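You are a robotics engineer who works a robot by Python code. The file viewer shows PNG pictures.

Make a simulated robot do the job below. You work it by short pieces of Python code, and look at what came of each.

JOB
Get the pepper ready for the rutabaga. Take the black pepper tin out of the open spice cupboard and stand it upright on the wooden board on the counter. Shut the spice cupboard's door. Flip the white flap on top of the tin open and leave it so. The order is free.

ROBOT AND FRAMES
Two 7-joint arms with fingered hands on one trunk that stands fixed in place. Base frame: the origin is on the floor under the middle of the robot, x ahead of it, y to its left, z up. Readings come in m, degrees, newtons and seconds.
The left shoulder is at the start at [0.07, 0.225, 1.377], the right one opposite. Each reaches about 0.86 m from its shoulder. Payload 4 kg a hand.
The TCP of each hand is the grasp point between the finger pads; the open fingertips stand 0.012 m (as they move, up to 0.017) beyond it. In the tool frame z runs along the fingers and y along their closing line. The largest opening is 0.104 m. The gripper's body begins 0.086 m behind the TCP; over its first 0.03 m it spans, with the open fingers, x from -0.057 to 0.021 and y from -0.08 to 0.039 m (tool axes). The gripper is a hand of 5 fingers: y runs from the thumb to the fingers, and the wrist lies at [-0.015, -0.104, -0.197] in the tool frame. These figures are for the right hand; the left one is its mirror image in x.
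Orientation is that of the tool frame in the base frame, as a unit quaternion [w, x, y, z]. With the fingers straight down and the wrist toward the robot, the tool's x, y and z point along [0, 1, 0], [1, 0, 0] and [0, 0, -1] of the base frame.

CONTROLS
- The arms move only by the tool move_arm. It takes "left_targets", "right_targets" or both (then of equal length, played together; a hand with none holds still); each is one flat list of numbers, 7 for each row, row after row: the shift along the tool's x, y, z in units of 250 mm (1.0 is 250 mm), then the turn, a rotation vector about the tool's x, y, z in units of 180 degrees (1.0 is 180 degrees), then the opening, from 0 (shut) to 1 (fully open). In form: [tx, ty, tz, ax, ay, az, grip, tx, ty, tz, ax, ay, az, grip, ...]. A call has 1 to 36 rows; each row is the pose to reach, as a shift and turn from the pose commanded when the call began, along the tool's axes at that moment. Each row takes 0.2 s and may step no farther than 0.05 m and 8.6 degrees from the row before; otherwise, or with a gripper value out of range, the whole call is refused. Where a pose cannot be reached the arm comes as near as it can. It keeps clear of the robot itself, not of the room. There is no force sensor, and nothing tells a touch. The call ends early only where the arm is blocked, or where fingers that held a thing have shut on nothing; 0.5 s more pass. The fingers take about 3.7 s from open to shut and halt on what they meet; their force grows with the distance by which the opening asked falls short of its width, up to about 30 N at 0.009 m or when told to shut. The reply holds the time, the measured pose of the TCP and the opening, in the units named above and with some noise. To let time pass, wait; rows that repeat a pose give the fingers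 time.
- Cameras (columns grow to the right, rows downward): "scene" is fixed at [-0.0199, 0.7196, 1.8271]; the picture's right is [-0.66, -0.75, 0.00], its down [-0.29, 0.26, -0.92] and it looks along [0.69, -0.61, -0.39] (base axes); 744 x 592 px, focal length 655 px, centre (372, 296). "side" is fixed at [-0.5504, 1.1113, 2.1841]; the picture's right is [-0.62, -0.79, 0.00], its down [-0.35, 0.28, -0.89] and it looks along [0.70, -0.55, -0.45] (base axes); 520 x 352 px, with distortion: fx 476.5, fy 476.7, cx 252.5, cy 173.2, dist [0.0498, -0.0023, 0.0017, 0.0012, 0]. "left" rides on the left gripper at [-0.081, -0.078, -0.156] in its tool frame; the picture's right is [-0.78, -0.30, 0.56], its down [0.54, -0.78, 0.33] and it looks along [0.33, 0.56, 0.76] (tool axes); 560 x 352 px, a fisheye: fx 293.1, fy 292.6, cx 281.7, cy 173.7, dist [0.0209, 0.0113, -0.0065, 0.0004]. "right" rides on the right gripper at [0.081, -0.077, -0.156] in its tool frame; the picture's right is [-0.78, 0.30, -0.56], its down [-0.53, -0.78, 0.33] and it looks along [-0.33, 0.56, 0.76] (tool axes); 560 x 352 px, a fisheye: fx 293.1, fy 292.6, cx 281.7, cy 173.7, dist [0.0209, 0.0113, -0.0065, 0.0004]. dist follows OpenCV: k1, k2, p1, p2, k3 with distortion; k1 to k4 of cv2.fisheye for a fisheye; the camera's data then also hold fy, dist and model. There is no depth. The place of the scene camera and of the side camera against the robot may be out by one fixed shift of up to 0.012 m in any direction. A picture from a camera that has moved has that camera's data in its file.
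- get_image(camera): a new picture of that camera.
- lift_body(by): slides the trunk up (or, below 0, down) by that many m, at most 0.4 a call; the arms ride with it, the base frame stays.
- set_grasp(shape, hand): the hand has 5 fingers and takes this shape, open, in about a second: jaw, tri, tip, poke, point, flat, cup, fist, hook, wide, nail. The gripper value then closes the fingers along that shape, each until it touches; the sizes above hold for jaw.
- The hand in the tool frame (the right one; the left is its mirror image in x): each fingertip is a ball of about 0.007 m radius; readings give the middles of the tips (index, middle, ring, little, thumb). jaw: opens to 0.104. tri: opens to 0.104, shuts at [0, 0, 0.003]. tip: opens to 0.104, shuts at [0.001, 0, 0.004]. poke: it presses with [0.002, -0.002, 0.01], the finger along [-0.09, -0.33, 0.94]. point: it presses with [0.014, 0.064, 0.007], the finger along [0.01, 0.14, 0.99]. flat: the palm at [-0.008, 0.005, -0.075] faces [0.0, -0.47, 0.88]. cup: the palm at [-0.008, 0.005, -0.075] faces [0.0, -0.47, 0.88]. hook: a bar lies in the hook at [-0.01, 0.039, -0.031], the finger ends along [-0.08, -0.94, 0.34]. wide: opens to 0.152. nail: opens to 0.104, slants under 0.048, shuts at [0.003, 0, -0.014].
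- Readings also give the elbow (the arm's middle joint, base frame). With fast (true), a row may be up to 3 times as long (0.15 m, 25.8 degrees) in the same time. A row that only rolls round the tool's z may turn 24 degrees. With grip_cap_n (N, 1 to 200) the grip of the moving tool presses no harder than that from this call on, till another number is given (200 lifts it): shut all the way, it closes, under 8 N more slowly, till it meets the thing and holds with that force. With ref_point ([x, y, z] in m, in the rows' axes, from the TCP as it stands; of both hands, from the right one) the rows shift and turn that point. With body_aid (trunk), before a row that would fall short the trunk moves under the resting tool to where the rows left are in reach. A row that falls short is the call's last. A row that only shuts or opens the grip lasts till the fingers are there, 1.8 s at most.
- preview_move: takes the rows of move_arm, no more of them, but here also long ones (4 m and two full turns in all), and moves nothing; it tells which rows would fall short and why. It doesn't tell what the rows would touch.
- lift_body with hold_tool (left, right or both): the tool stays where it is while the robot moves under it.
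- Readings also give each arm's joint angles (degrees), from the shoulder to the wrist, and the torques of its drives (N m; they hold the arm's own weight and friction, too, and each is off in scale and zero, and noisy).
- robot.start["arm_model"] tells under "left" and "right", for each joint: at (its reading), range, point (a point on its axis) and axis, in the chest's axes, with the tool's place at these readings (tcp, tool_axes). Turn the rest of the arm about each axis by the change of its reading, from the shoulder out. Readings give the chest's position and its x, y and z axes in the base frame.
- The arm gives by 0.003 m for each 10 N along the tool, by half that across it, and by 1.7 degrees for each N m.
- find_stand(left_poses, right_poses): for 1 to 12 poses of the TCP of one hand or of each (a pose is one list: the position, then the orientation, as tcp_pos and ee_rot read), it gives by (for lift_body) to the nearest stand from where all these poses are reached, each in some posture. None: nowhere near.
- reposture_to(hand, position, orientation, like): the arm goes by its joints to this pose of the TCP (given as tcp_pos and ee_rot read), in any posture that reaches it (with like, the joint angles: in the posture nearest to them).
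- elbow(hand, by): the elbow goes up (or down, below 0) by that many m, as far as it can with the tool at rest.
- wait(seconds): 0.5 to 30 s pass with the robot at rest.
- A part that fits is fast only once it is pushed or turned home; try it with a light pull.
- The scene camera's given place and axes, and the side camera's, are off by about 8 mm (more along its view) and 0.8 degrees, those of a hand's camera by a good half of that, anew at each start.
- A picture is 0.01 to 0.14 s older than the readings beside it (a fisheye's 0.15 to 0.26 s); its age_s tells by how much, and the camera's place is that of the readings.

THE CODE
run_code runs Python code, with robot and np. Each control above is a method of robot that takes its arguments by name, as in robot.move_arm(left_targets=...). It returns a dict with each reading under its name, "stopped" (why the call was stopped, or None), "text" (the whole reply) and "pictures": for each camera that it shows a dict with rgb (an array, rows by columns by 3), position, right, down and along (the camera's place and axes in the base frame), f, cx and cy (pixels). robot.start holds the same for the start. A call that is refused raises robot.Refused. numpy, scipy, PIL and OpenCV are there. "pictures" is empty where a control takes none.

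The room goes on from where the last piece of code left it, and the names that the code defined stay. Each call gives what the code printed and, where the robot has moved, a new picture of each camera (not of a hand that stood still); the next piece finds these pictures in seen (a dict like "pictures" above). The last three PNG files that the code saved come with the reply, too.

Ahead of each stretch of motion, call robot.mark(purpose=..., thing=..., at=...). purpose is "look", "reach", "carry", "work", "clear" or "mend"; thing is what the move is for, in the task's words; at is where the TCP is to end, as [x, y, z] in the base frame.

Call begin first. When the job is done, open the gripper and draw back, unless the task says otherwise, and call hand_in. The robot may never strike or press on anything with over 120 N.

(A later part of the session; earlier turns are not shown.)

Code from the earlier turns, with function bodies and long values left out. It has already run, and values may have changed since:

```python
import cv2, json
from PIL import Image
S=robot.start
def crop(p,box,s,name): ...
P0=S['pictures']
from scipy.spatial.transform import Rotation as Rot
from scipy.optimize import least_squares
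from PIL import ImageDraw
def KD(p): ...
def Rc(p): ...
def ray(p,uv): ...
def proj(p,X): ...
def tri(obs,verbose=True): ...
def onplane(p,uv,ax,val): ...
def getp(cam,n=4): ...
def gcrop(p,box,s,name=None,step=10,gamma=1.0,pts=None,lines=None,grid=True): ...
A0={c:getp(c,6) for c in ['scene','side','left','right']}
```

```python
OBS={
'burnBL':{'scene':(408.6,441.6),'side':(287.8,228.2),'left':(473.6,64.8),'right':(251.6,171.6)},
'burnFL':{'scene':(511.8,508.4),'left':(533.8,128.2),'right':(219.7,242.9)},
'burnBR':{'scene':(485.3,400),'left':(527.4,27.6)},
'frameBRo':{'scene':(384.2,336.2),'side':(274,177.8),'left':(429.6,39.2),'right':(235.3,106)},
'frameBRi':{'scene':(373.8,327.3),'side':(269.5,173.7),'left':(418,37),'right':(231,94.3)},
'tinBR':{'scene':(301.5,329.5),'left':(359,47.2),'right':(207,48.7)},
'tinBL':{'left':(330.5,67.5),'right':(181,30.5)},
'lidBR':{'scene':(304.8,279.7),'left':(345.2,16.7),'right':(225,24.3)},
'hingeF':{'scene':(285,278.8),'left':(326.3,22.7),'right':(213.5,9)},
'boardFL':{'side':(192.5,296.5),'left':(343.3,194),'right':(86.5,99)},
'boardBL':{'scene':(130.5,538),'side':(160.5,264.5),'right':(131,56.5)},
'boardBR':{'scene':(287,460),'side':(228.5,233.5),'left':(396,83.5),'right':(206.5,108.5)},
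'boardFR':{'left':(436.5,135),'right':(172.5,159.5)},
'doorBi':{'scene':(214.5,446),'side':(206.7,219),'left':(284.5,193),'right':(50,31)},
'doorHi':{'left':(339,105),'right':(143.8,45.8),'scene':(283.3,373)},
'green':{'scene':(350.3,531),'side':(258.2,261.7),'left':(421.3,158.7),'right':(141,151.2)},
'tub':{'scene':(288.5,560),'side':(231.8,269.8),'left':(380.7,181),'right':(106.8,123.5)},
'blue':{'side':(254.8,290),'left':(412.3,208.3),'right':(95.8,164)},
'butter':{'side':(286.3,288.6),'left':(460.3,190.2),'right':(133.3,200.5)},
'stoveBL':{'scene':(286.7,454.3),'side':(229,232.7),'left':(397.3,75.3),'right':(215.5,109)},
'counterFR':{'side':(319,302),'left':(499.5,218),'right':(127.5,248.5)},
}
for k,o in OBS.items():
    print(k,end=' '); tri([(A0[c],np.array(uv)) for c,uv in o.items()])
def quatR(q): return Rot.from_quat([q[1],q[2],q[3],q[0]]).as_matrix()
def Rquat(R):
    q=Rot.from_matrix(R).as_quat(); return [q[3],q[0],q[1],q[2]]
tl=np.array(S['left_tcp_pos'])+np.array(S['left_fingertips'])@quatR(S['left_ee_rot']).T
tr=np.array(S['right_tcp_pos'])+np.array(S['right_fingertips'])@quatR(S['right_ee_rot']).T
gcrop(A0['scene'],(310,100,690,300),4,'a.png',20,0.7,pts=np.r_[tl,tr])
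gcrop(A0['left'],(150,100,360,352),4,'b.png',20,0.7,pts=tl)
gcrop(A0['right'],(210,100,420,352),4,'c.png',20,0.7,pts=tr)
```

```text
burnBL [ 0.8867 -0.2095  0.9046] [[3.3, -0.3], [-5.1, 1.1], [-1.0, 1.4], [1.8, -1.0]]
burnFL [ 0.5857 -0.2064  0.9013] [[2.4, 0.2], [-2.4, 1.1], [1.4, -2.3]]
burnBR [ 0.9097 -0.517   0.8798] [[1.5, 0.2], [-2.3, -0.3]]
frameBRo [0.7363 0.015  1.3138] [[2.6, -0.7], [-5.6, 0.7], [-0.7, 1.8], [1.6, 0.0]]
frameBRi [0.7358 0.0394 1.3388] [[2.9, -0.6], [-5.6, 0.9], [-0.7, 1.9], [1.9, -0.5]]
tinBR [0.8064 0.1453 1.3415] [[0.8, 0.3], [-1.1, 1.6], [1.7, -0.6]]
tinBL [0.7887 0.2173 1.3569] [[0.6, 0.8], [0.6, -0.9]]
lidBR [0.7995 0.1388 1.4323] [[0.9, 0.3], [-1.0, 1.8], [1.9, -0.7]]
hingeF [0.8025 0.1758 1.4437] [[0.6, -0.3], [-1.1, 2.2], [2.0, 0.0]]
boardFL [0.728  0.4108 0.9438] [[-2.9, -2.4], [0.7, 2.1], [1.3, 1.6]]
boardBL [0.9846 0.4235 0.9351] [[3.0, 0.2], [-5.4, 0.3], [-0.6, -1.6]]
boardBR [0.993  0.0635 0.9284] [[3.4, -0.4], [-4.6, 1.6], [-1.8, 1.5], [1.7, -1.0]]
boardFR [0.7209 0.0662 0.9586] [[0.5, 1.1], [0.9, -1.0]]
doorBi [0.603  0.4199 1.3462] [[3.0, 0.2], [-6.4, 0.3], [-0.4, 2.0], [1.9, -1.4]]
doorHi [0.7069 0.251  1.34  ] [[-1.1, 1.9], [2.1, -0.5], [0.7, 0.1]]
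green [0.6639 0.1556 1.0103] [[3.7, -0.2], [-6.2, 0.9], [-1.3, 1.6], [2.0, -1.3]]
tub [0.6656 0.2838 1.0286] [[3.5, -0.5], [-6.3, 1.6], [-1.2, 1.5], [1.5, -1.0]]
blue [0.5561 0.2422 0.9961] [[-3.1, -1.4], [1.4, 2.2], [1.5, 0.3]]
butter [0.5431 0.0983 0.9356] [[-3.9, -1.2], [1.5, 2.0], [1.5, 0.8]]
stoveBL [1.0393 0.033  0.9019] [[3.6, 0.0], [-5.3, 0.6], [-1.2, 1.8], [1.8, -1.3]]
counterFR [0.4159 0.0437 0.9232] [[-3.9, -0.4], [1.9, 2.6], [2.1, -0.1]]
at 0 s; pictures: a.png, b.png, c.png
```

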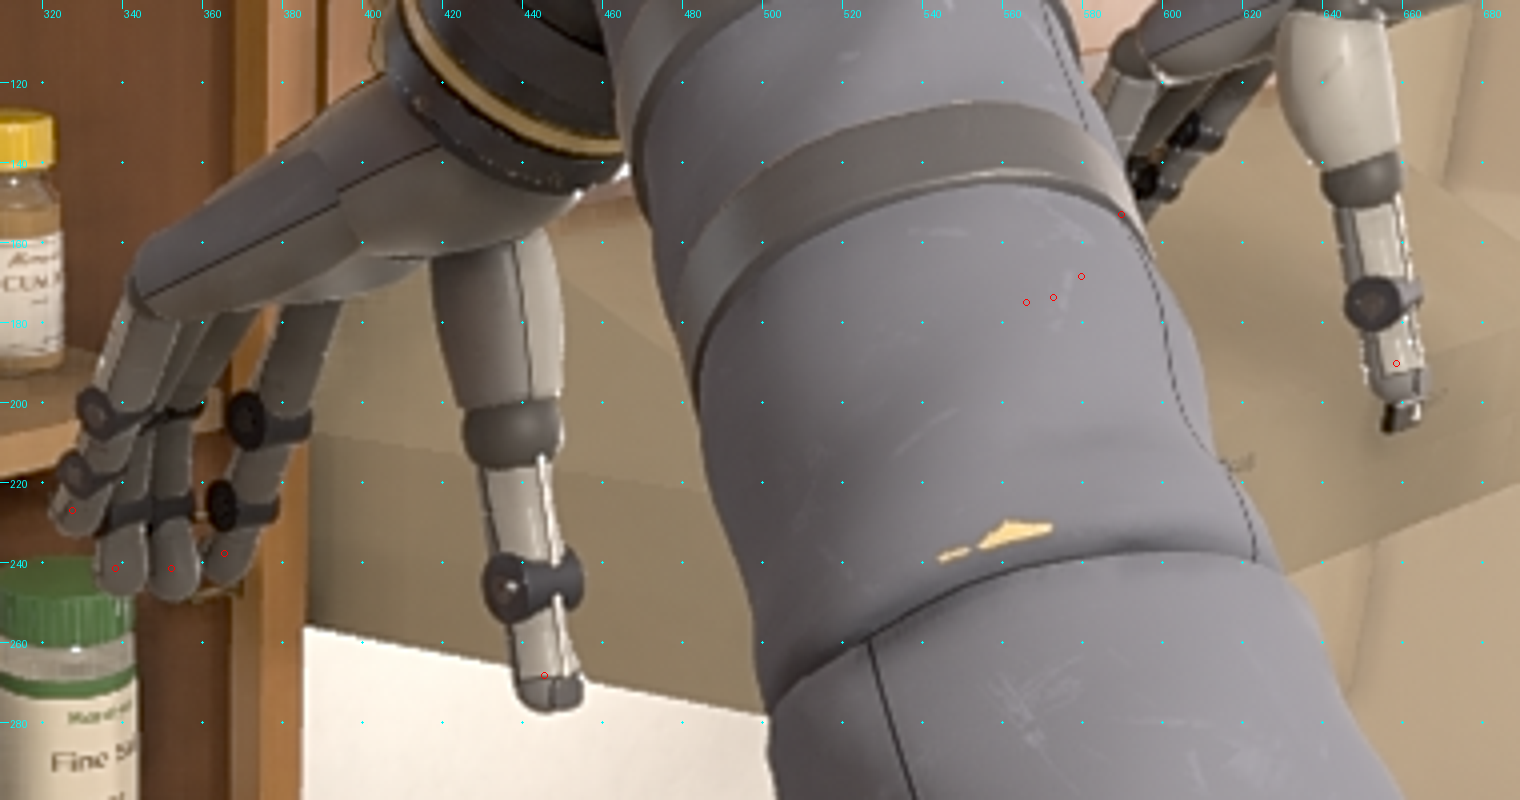

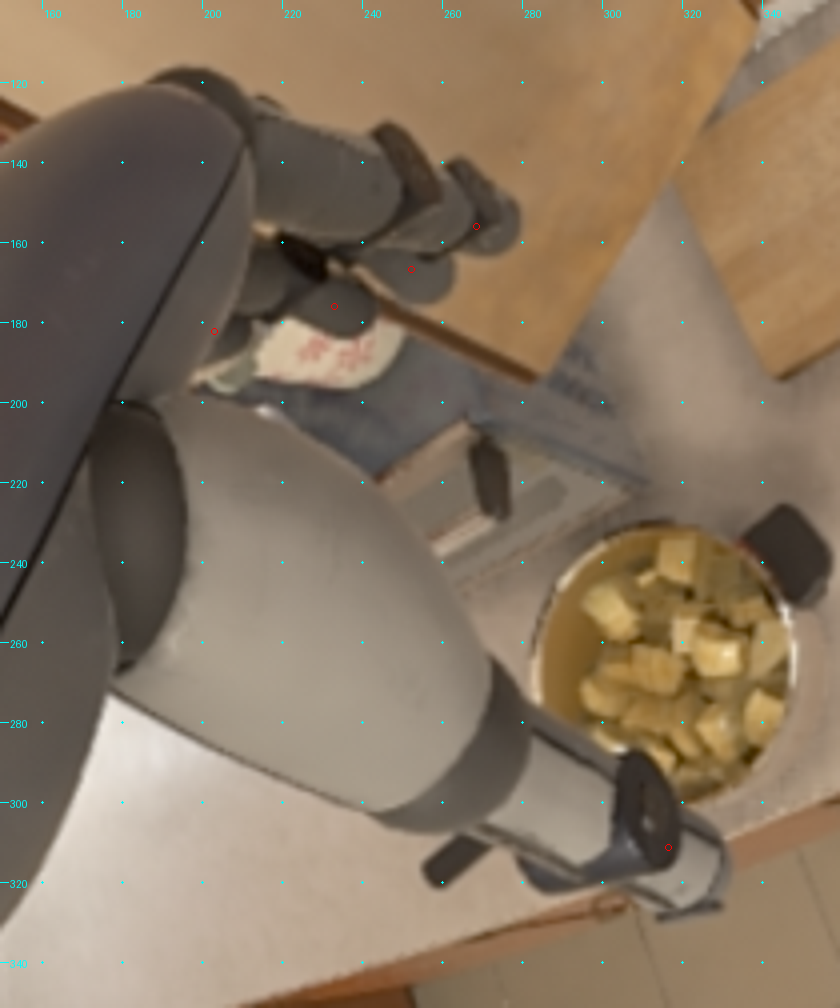

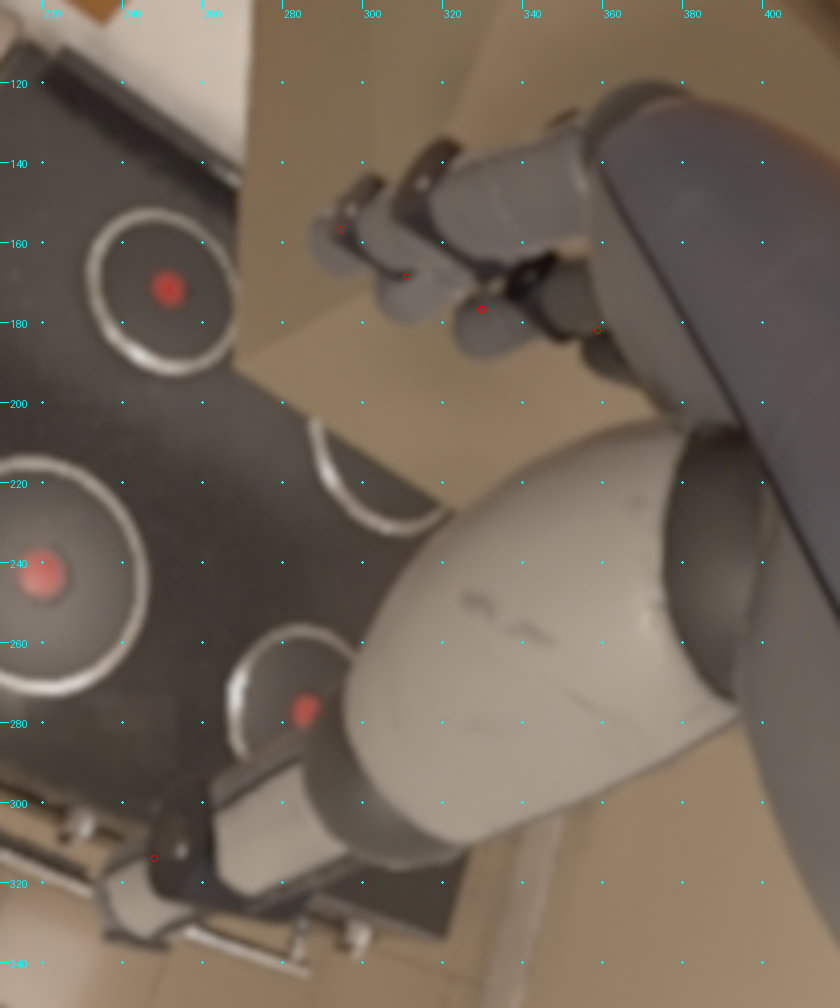

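```python
CAMS=['scene','side','left','right']
VIEWS={c:(c,A0[c]) for c in CAMS}   # view name -> (camera, raw pic)
CORR={c:np.zeros(6) for c in CAMS}
def fix(p,c,corr=None):
    k=(corr or CORR)[c]; q=dict(p); R=Rc(p)
    q['position']=np.array(p['position'])+R@k[:3]
    R2=R@Rot.from_rotvec(k[3:]).as_matrix(); q['right'],q['down'],q['along']=R2.T
    return q
KNOWN=[('scene',tl[3],(328.3,227.5),1),('scene',tl[2],(339.5,242),1),('scene',tl[1],(352.7,243.3),1),('scene',tl[0],(365.5,239.3),1),('scene',tl[4],(446.5,270),1.5),('scene',tr[4],(658.7,194.5),1.5),
('left',tl[0],(271,154.5),1.2),('left',tl[1],(254,166),1.2),('left',tl[2],(234.5,175),1.2),
('right',tr[0],(295,159.5),1.2),('right',tr[1],(312,171.5),1.2),('right',tr[2],(331.5,180.5),1.2),
('side',tl[4],(287.3,159),1),('side',tr[4],(372.8,128),1.2)]
SAME=[(2,['burnBL','burnFL','burnBR'],.001),(2,['boardFL','boardBL','boardBR','boardFR'],.003),(2,['tinBR','tinBL','frameBRi'],.002),(0,['frameBRo','frameBRi'],.001),(2,['doorBi','doorHi'],.002),(1,['burnBL','burnFL'],.004),(0,['burnBL','burnBR'],.004)]
def BA(show=True):
    global CORR,PT
    names=list(OBS)
    X0=[tri([(fix(VIEWS[v][1],VIEWS[v][0]),np.array(uv)) for v,uv in OBS[n].items()],False) for n in names]
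    x0=np.r_[np.concatenate([CORR[c] for c in CAMS]),np.ravel(X0)]
    def res(x):
        corr={c:x[6*i:6*i+6] for i,c in enumerate(CAMS)}; X=dict(zip(names,x[24:].reshape(-1,3)))
        V={v:fix(p,c,corr) for v,(c,p) in VIEWS.items()}; r=[]
        for v in V:
            ns=[n for n in names if v in OBS[n]]
            if ns: r.append(((proj(V[v],[X[n] for n in ns])-np.array([OBS[n][v] for n in ns]))/0.6).ravel())
        for v,Xk,uv,s in KNOWN: r.append((proj(V[v],Xk)[0]-uv)/s)
        for ax,ns,s in SAME:
            z=np.array([X[n][ax] for n in ns]); r.append((z-z.mean())/s)
        for c in CAMS:
            s=(.009,np.radians(.6)) if c in('scene','side') else (.003,np.radians(.35))
            r.append(corr[c][:3]/s[0]); r.append(corr[c][3:]/s[1])
        return np.concatenate(r)
    o=least_squares(res,x0,loss='soft_l1',f_scale=1.5,x_scale=.01)
    CORR={c:o.x[6*i:6*i+6] for i,c in enumerate(CAMS)}; PT=dict(zip(names,o.x[24:].reshape(-1,3)))
    if show:
        for c in CAMS: print(c,CORR[c][:3],np.degrees(CORR[c][3:]))
        for n in names: print(n,PT[n],[np.round(proj(fix(VIEWS[v][1],VIEWS[v][0]),PT[n])[0]-uv,1).tolist() for v,uv in OBS[n].items()])
        print([ (v,np.round(proj(fix(VIEWS[v][1],VIEWS[v][0]),Xk)[0]-uv,1).tolist()) for v,Xk,uv,s in KNOWN])
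BA()
F0={c:fix(A0[c],c) for c in CAMS}
gcrop(A0['scene'],(120,0,460,300),4,'a.png',20,0.7)
gcrop(A0['scene'],(260,215,400,345),9,'b.png',10,0.7)
gcrop(A0['left'],(230,0,360,80),10,'c.png',10,0.55)
```

```text
scene [-0.0032 -0.0002 -0.0008] [ 0.0839  0.2671 -0.4356]
side [-0.0142  0.0001  0.0015] [-0.08   -0.2843  0.1391]
left [-0.0005 -0.0003  0.0015] [-0.3693 -0.2322 -0.022 ]
right [-0.0011 -0.0015  0.0034] [0.2406 0.2291 0.0513]
burnBL [ 0.8818 -0.2027  0.9129] [[-0.1, 0.1], [0.1, -0.2], [0.1, 0.0], [-0.0, -0.1]]
burnFL [ 0.5807 -0.2016  0.9128] [[0.2, -0.0], [-0.1, -0.0], [-0.0, -0.2]]
burnBR [ 0.8812 -0.4836  0.9129] [[0.0, 0.1], [-0.0, -0.1]]
frameBRo [0.7355 0.0184 1.3163] [[-0.0, -0.1], [-0.1, -0.3], [-0.0, 0.0], [-0.1, 0.3]]
frameBRi [0.7353 0.0425 1.3411] [[0.3, -0.1], [-0.2, -0.0], [-0.1, 0.1], [0.1, -0.3]]
tinBR [0.8033 0.1468 1.3443] [[-0.3, 0.2], [0.3, -0.2], [-0.0, 0.2]]
tinBL [0.8061 0.222  1.3423] [[0.0, -0.2], [-0.2, -0.0]]
lidBR [0.7964 0.1406 1.4349] [[0.1, 0.3], [0.0, -0.1], [0.1, -0.3]]
hingeF [0.7996 0.1773 1.4459] [[-0.1, -0.4], [-0.1, 0.4], [0.1, 0.4]]
boardFL [0.7417 0.4209 0.9278] [[-0.4, -0.5], [-0.3, -0.1], [-0.1, 1.2]]
boardBL [0.9934 0.4203 0.9269] [[-0.2, -0.2], [0.5, -0.0], [-0.2, 0.2]]
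boardBR [0.9927 0.0652 0.9295] [[-0.1, 0.1], [0.7, 1.0], [-0.6, -0.2], [0.2, 0.1]]
boardFR [0.7386 0.0667 0.9279] [[-0.0, -0.2], [-0.2, 0.1]]
doorBi [0.6044 0.4208 1.3457] [[0.1, 0.3], [-0.1, -0.2], [0.6, 0.1], [0.1, -0.8]]
doorHi [0.7042 0.2517 1.3432] [[0.2, 0.3], [-0.1, 0.2], [-0.2, -0.5]]
green [0.6632 0.1572 1.0132] [[0.2, 0.1], [-0.2, -0.1], [-0.2, 0.1], [0.2, -0.1]]
tub [0.6654 0.2845 1.0301] [[-0.0, -0.3], [-0.2, 0.7], [0.0, -0.1], [-0.2, 0.2]]
blue [0.5661 0.2487 0.9824] [[0.3, 0.1], [-0.0, -0.0], [0.0, -0.2]]
butter [0.5529 0.103  0.9226] [[-0.3, -0.1], [-0.0, -0.1], [-0.0, 0.2]]
stoveBL [1.037  0.0357 0.9053] [[0.2, 0.2], [-0.1, -0.2], [-0.1, 0.1], [0.2, -0.3]]
counterFR [0.4237 0.0485 0.9146] [[0.1, 0.1], [0.3, 0.5], [0.3, -0.8]]
[('scene', [0.1, 0.6]), ('scene', [-0.5, 0.5]), ('scene', [0.1, -0.6]), ('scene', [0.6, -0.2]), ('scene', [-0.3, 0.2]), ('scene', [-0.6, -0.4]), ('left', [-0.7, 0.2]), ('left', [-0.1, -0.6]), ('left', [0.2, -0.3]), ('right', [0.2, 0.5]), ('right', [-0.1, 0.1]), ('right', [-0.6, -0.4]), ('side', [0.2, 0.2]), ('side', [-0.3, 0.2])]
at 0 s; pictures: a.png, b.png, c.png
```

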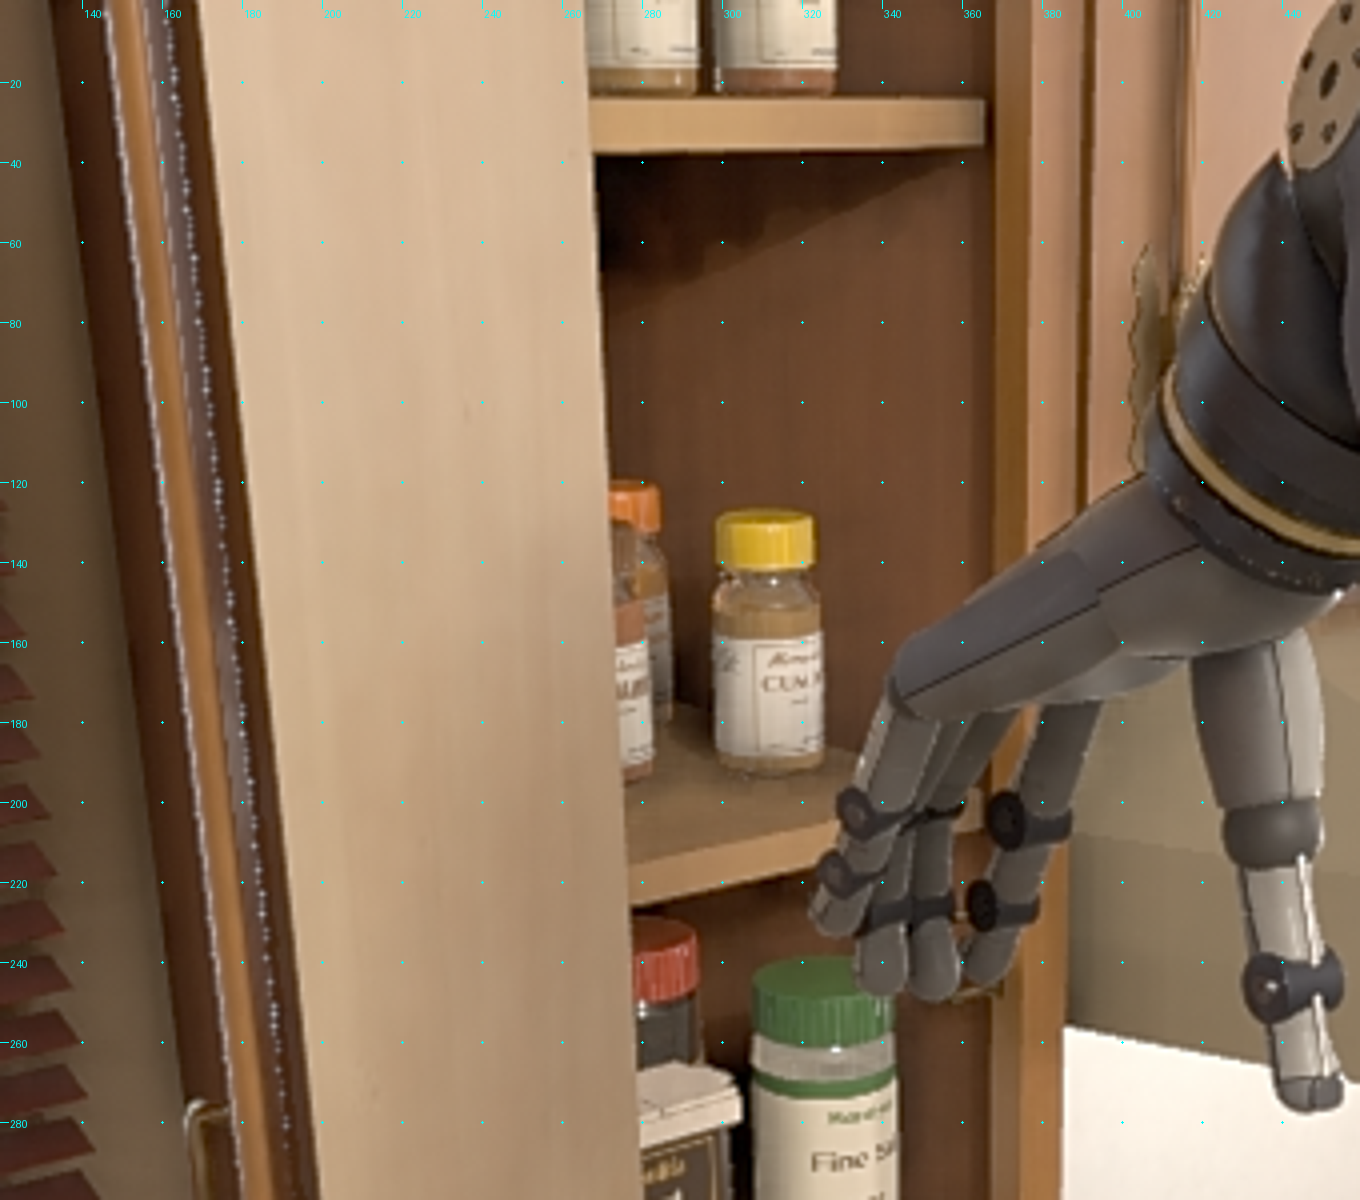

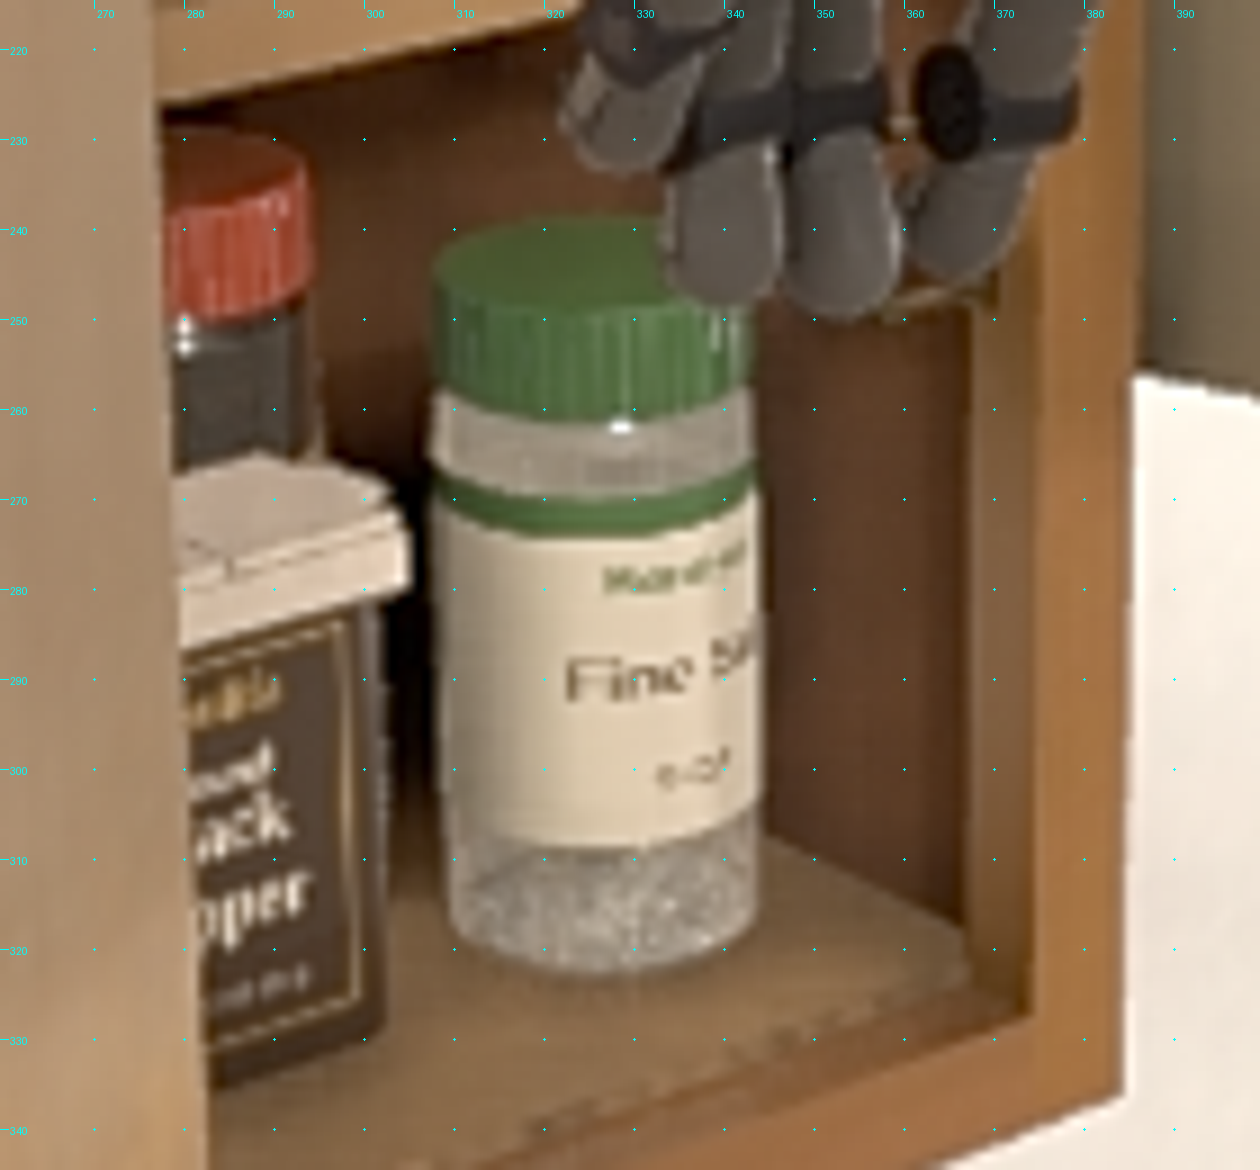

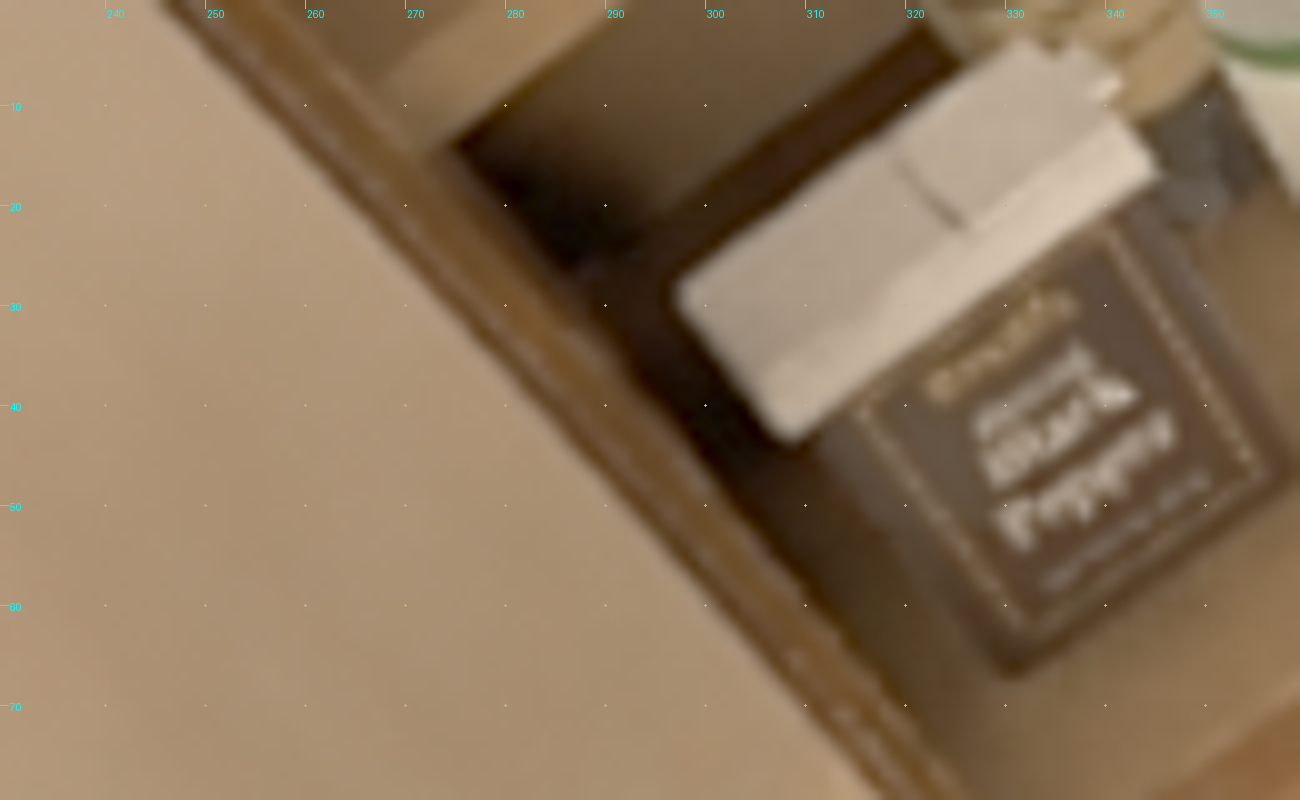

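```python
L,R_,SC,SD=F0['left'],F0['right'],F0['scene'],F0['side']
zt=1.448
print('lid top')
for n,uv in dict(BL=(296.8,28.7),BR=(332.3,3),tabB=(337,3.7),tabF=(341,7.3),FL=(305.3,38.3),FR=(340.5,11)).items(): print(n,onplane(L,uv,2,zt))
print('lid bottom FL',onplane(L,(308.3,44.3),2,1.435), 'FR',onplane(L,(345.5,17),2,1.435))
print('scene lid BR',onplane(SC,(288.5,264.8),2,zt))
print('right tab',onplane(R_,(232.5,18.5),2,zt),onplane(R_,(237.5,14),2,zt),onplane(R_,(237.5,10.5),2,zt))
print('frame inner left',onplane(R_,(156.5,42),2,1.342),onplane(R_,(160.5,36.5),2,1.342),onplane(R_,(175.5,0),0,.755),onplane(R_,(170.5,0),0,.7355))
print('floor left',onplane(R_,(164,33),2,1.342),onplane(R_,(172,25),2,1.342))
print('salt',tri([(SC,np.array((325,243.5))),(R_,np.array((261,22)))]))
print('salt base',onplane(SC,(326.3,316.5),2,1.343),onplane(SC,(309,316.5),2,1.343),onplane(SC,(343.7,316.5),2,1.343),onplane(L,(380.5,37.5),2,1.343))
for x in (.75,.76,.77,.78):
    print('shelf',x,onplane(SC,(277,226),0,x),onplane(SC,(322,217),0,x),onplane(L,(275,13.5),0,x),onplane(R_,(288,21),0,x))
print('red jar', onplane(SC,(280,252),2,1.47), tri([(SC,np.array((280,252))),(R_,np.array((256,7.7)))]))
print('catch',[onplane(R_,uv,0,.75) for uv in [(269,28.5),(278.5,35.5),(260,41),(268,47)]])
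print('door outer corner',tri([(SC,np.array((202,455.5))),(SD,np.array((202.3,222.3))),(L,np.array((282.3,195.3)))]))
for z in (1.33,1.335,1.34): print(onplane(SC,(199,455),2,z),onplane(SC,(205,455),2,z),onplane(SC,(211,445),2,z))
print('hood',tri([(R_,np.array((268,191.5))),(SD,np.array((334,157.5)))]), tri([(R_,np.array((312,169))),(SD,np.array((335,135.5)))]))
gcrop(A0['side'],(0,0,300,352),4,'a.png',20,0.8)
gcrop(A0['scene'],(150,260,250,470),6,'b.png',10,0.7)
gcrop(A0['side'],(250,0,520,200),5,'c.png',20,0.8)
```

```text
lid top
BL [0.8416 0.2277 1.448 ]
BR [0.8402 0.1405 1.448 ]
tabB [0.8285 0.1353 1.448 ]
tabF [0.8106 0.1356 1.448 ]
FL [0.7974 0.2262 1.448 ]
FR [0.8016 0.1417 1.448 ]
lid bottom FL [0.7941 0.2288 1.435 ] FR [0.7947 0.1408 1.435 ]
scene lid BR [0.843  0.1399 1.448 ]
right tab [0.8087 0.1356 1.448 ] [0.833  0.1353 1.448 ] [0.8439 0.1409 1.448 ]
frame inner left [0.7344 0.2396 1.342 ] [0.7544 0.2432 1.342 ] [0.755  0.2436 1.4456] [0.7355 0.2455 1.4543]
floor left [0.7692 0.2441 1.342 ] [0.805  0.2466 1.342 ]
[0.8126 0.0851 1.4807] [[0.2, 0.4], [0.2, -0.5]]
salt [0.8126 0.0851 1.4807]
salt base [0.8201 0.0802 1.343 ] [0.8399 0.1034 1.343 ] [0.8001 0.0568 1.343 ] [0.7917 0.0988 1.343 ]
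shelf 0.75 [0.75   0.2197 1.5524] [0.75   0.1383 1.5508] [0.75   0.2372 1.5542] [0.75   0.0483 1.5533]
shelf 0.76 [0.76   0.2132 1.5489] [0.76   0.1307 1.5472] [0.76   0.2376 1.5488] [0.76   0.0478 1.5479]
shelf 0.77 [0.77   0.2066 1.5453] [0.77   0.123  1.5436] [0.77   0.238  1.5435] [0.77   0.0473 1.5424]
shelf 0.78 [0.78   0.2001 1.5417] [0.78   0.1154 1.54  ] [0.78   0.2383 1.5382] [0.78   0.0469 1.5369]
[0.9005 0.1171 1.4494] [[0.3, 0.5], [0.3, -0.7]]
red jar [0.853 0.149 1.47 ] [0.9005 0.1171 1.4494]
catch [array([0.75  , 0.0648, 1.5179]), array([0.75  , 0.044 , 1.5185]), array([0.75  , 0.0631, 1.4847]), array([0.75  , 0.0448, 1.4848])]
[0.6122 0.4342 1.3338] [[0.4, 0.3], [-0.3, -0.1], [-0.5, -0.3]]
door outer corner [0.6122 0.4342 1.3338]
[0.6213 0.4344 1.33  ] [0.6164 0.4288 1.33  ] [0.6301 0.413  1.33  ]
[0.6148 0.4373 1.335 ] [0.6101 0.4317 1.335 ] [0.6236 0.4161 1.335 ]
[0.6084 0.4402 1.34  ] [0.6037 0.4347 1.34  ] [0.6171 0.4192 1.34  ]
[ 0.5094 -0.0703  1.4598] [[-0.0, -0.0], [0.0, 0.0]]
[ 0.5275 -0.0852  1.5362] [[-0.0, 0.1], [-0.3, -0.1]]
hood [ 0.5094 -0.0703  1.4598] [ 0.5275 -0.0852  1.5362]
at 0 s; pictures: a.png, b.png, c.png
```

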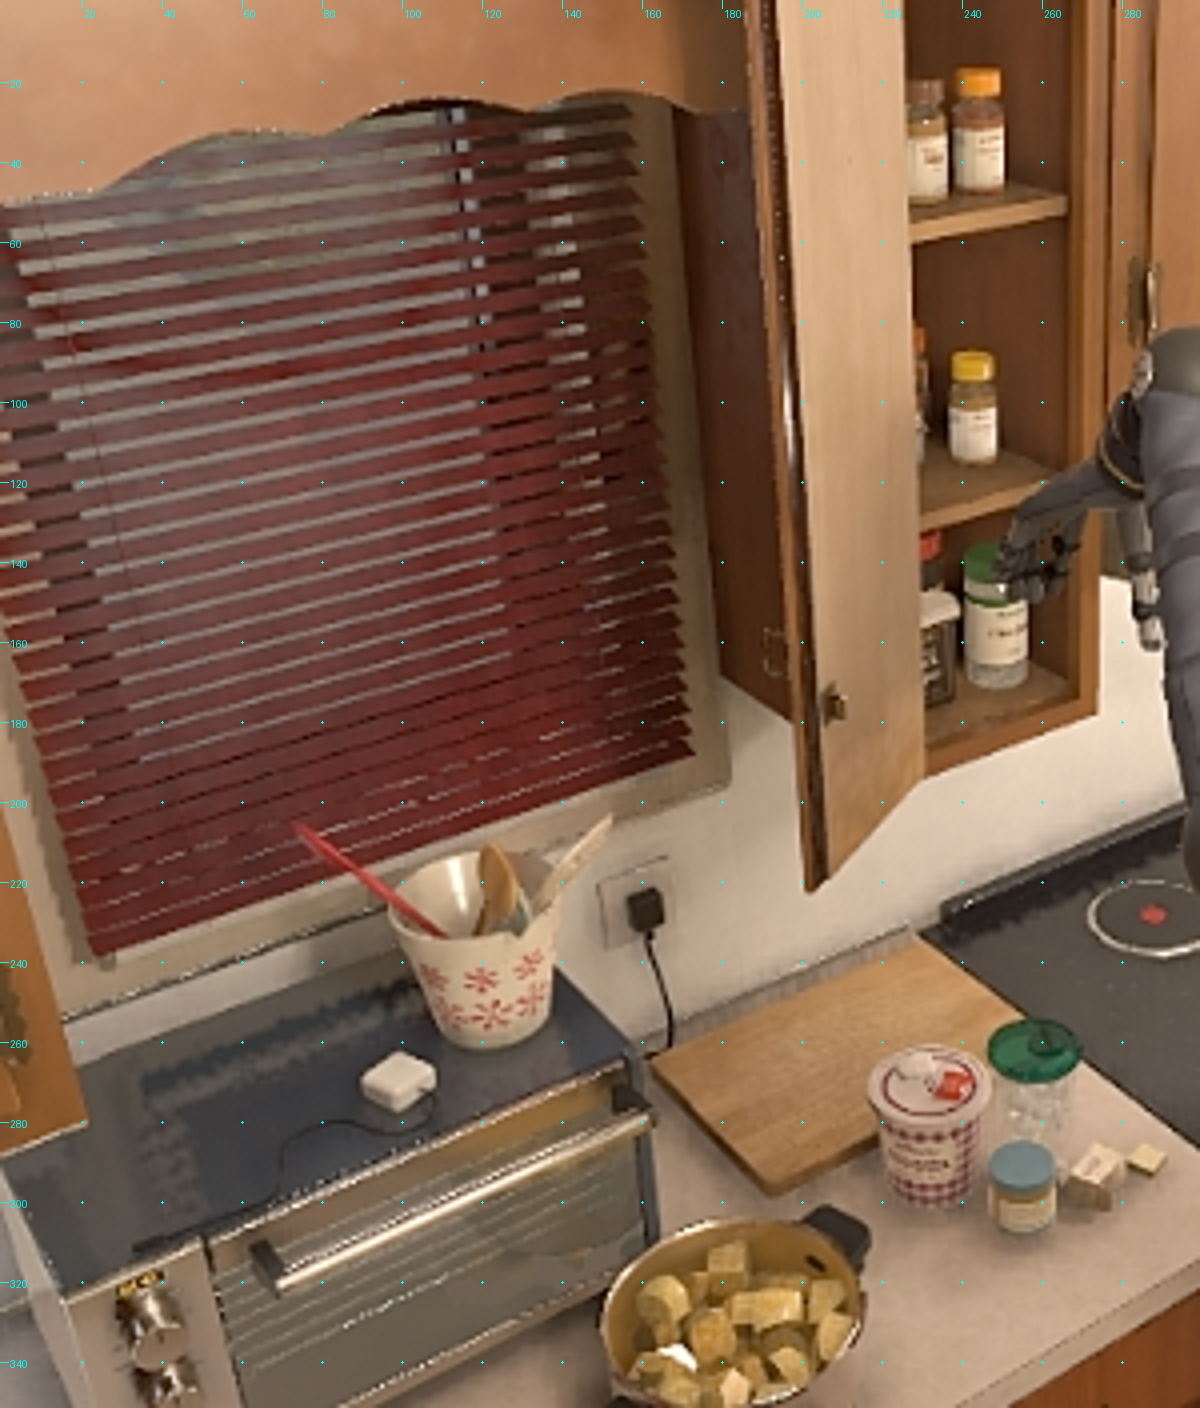

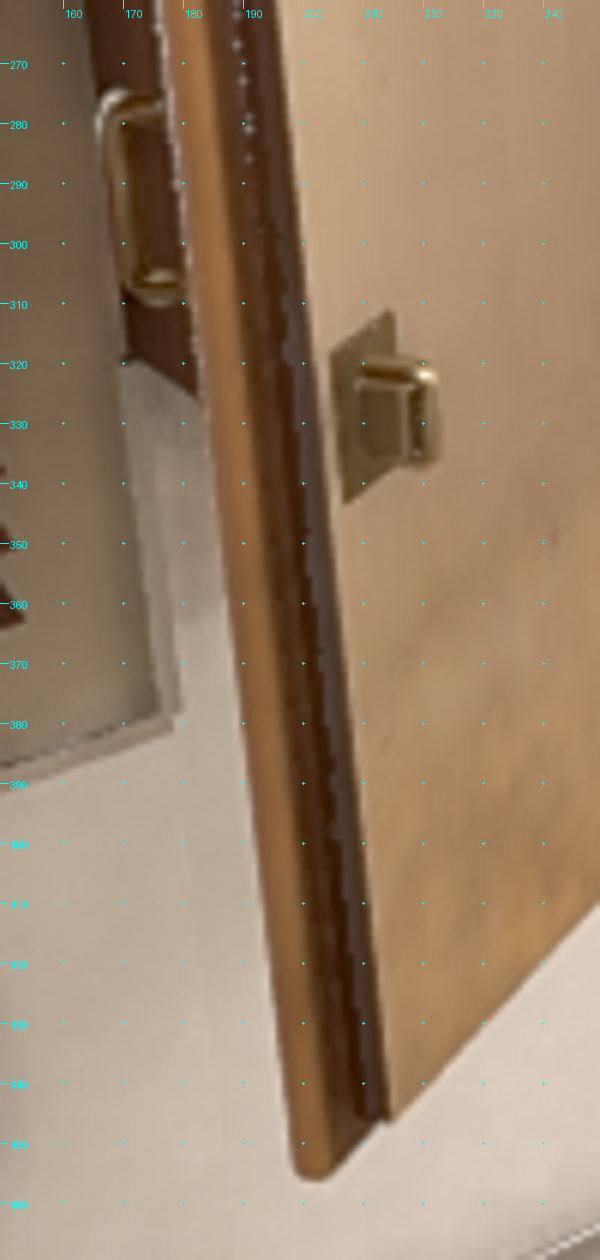

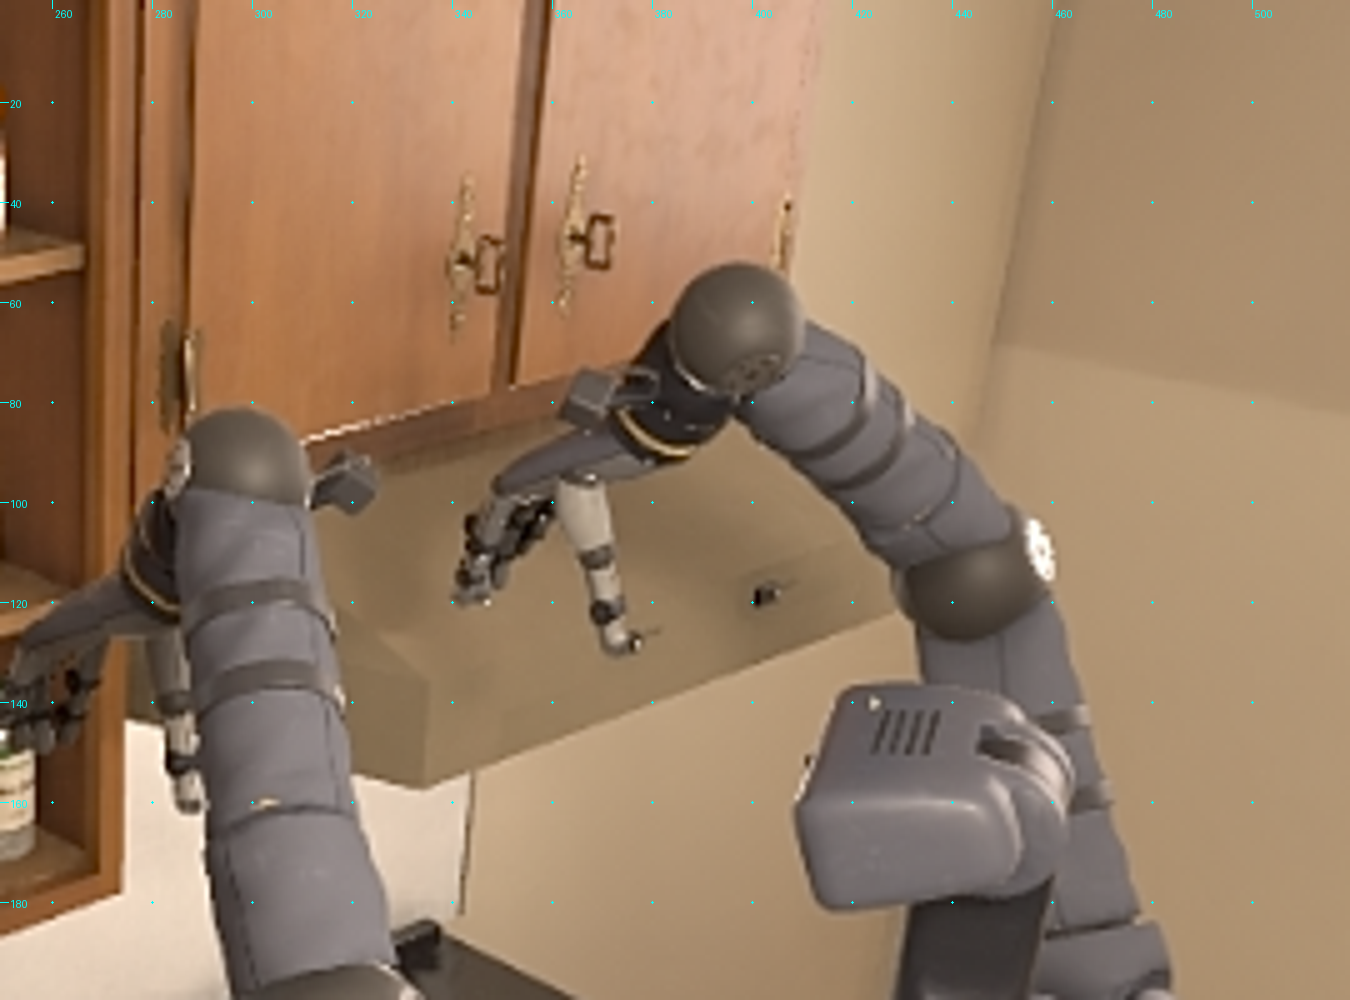

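```python
RL0=quatR(S['left_ee_rot']); pL0=np.array(S['left_tcp_pos'])
for n,a,b in [('iDIP',(370.5,227),(265,150)),('iPIP',(377,205),(247,146)),('tIP',(442.5,245),(303,308)),('tMCP',(437.5,207.5),(258,285))]:
    X=tri([(SC,np.array(a)),(L,np.array(b))]); print(n,(X-pL0)@RL0)
for n,a,xt in [('lDIP',(330,217),.044),('lPIP',(336,203),.045),('lMCP',(349,170),.046),('rDIP',(341,227),.028),('rPIP',(343,205),.028),('mDIP',(352,226),.011),('mPIP',(353,203),.011),('iDIP',(370.5,227),-.008),('iPIP',(377,205),-.011),('tIP',(442.5,245),0),('tMCP',(437.5,207.5),0),('tbase',(433,162),0)]:
    print(n,(onplane(SC,a,1,pL0[1]+xt)-pL0)@RL0)
print('pot handle',tri([(SD,np.array((210,306))),(L,np.array((347,237))),(R_,np.array((47,118.5)))]))
for uv in [(282.5,268),(316,229.5),(348.5,262),(316,300)]: print('pot rim',onplane(L,uv,2,1.02))
for uv in [(150,331),(183,304),(216,325)]: print('pot rim sd',onplane(SD,uv,2,1.02))
print('toaster top corner',tri([(SD,np.array((158.5,263))),(L,np.array((268,202.5))),(SC,np.array((92,557)))]))
print('toaster bottom corner',onplane(L,(312.5,220),2,.92),onplane(R_,(54,84),2,.92))
print('toaster handle',tri([(SD,np.array((161,278))),(L,np.array((274,228))),(R_,np.array((28,47.5)))]))
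print('knob',tri([(SD,np.array((260.3,258.5))),(L,np.array((425,157.5))),(R_,np.array((143,154.7))),(SC,np.array((357,526)))]))
print('foil',tri([(SD,np.array((228.5,266))),(L,np.array((378,172))),(SC,np.array((281.5,546)))]))
print('packet',tri([(SD,np.array((237.5,270.6))),(L,np.array((388.3,183.8))),(R_,np.array((106.3,131.3))),(SC,np.array((303.5,560.5)))]))
print('tub r',onplane(SC,(251.5,562),2,1.03),onplane(SC,(325.5,558),2,1.03),'green r',onplane(SC,(323,531),2,1.013),onplane(SC,(377.5,531),2,1.013))
print('handle',tri([(SD,np.array((191,157))),(SC,np.array((167.5,277)))]), 'latch',tri([(SD,np.array((209.7,175.8))),(SC,np.array((219.5,329)))]))
print('spoon',tri([(SD,np.array((152,203.5))),(SC,np.array((67,406)))]))
```

```text
[0.4653 0.292  1.6307] [[0.5, 0.6], [-0.4, -0.3]]
iDIP [-0.0088  0.0538 -0.0099]
[0.4556 0.2914 1.6549] [[1.0, 1.3], [-0.9, -0.6]]
iPIP [-0.0095  0.0442 -0.0342]
[0.356  0.2985 1.6393] [[3.5, 1.9], [-2.0, -1.3]]
tIP [-0.0022 -0.0554 -0.0187]
[0.3675 0.2975 1.672 ] [[1.7, 1.3], [-0.9, -0.6]]
tMCP [-0.0032 -0.0439 -0.0514]
lDIP [ 0.044   0.0542 -0.0307]
lPIP [ 0.045   0.0434 -0.0469]
lMCP [ 0.0461  0.0229 -0.0817]
rDIP [ 0.0279  0.0573 -0.0168]
rPIP [ 0.028   0.0539 -0.0399]
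mDIP [ 0.0109  0.0605 -0.0138]
mPIP [ 0.011   0.0589 -0.038 ]
iDIP [-0.0081  0.0537 -0.0107]
iPIP [-0.011   0.0475 -0.0346]
tIP [ 0.0001 -0.0531 -0.0204]
tMCP [ 0.0001 -0.0448 -0.0533]
tbase [ 0.0002 -0.0368 -0.0925]
[0.5812 0.4438 1.007 ] [[-0.9, -0.5], [0.4, -0.1], [-0.3, 0.5]]
pot handle [0.5812 0.4438 1.007 ]
pot rim [0.5855 0.667  1.02  ]
pot rim [0.6436 0.5185 1.02  ]
pot rim [0.5118 0.4654 1.02  ]
pot rim [0.4534 0.5963 1.02  ]
pot rim sd [0.5904 0.6675 1.02  ]
pot rim sd [0.6324 0.5188 1.02  ]
pot rim sd [0.4776 0.4843 1.02  ]
[0.715  0.5555 1.1736] [[-0.1, -2.0], [0.8, 0.1], [-0.3, 0.6]]
toaster top corner [0.715  0.5555 1.1736]
toaster bottom corner [0.7211 0.5569 0.92  ] [0.7247 0.5561 0.92  ]
[0.6557 0.5782 1.1465] [[0.5, 0.7], [0.3, -0.4], [-0.4, -0.8]]
toaster handle [0.6557 0.5782 1.1465]
[0.656  0.1475 1.0235] [[0.7, 1.0], [-0.1, -0.0], [0.1, -1.3], [0.5, 0.0]]
knob [0.656  0.1475 1.0235]
[0.692  0.2791 1.035 ] [[0.2, -0.5], [-0.5, -0.3], [0.2, 0.4]]
foil [0.692  0.2791 1.035 ]
[0.6444 0.2701 1.0346] [[0.4, 0.2], [-0.0, -0.1], [-0.0, -0.3], [-0.0, 0.0]]
packet [0.6444 0.2701 1.0346]
tub r [0.7001 0.3316 1.03  ] [0.6294 0.2377 1.03  ] green r [0.6947 0.1928 1.013 ] [0.6329 0.1218 1.013 ]
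[0.6607 0.4303 1.5529] [[0.2, -0.4], [-0.1, 0.1]]
[0.6067 0.3989 1.4968] [[0.0, -0.1], [-0.0, 0.1]]
handle [0.6607 0.4303 1.5529] latch [0.6067 0.3989 1.4968]
[0.7476 0.541  1.384 ] [[-0.1, -0.5], [0.0, 0.2]]
spoon [0.7476 0.541  1.384 ]
at 0 s; pictures: none, as the robot has not moved
```

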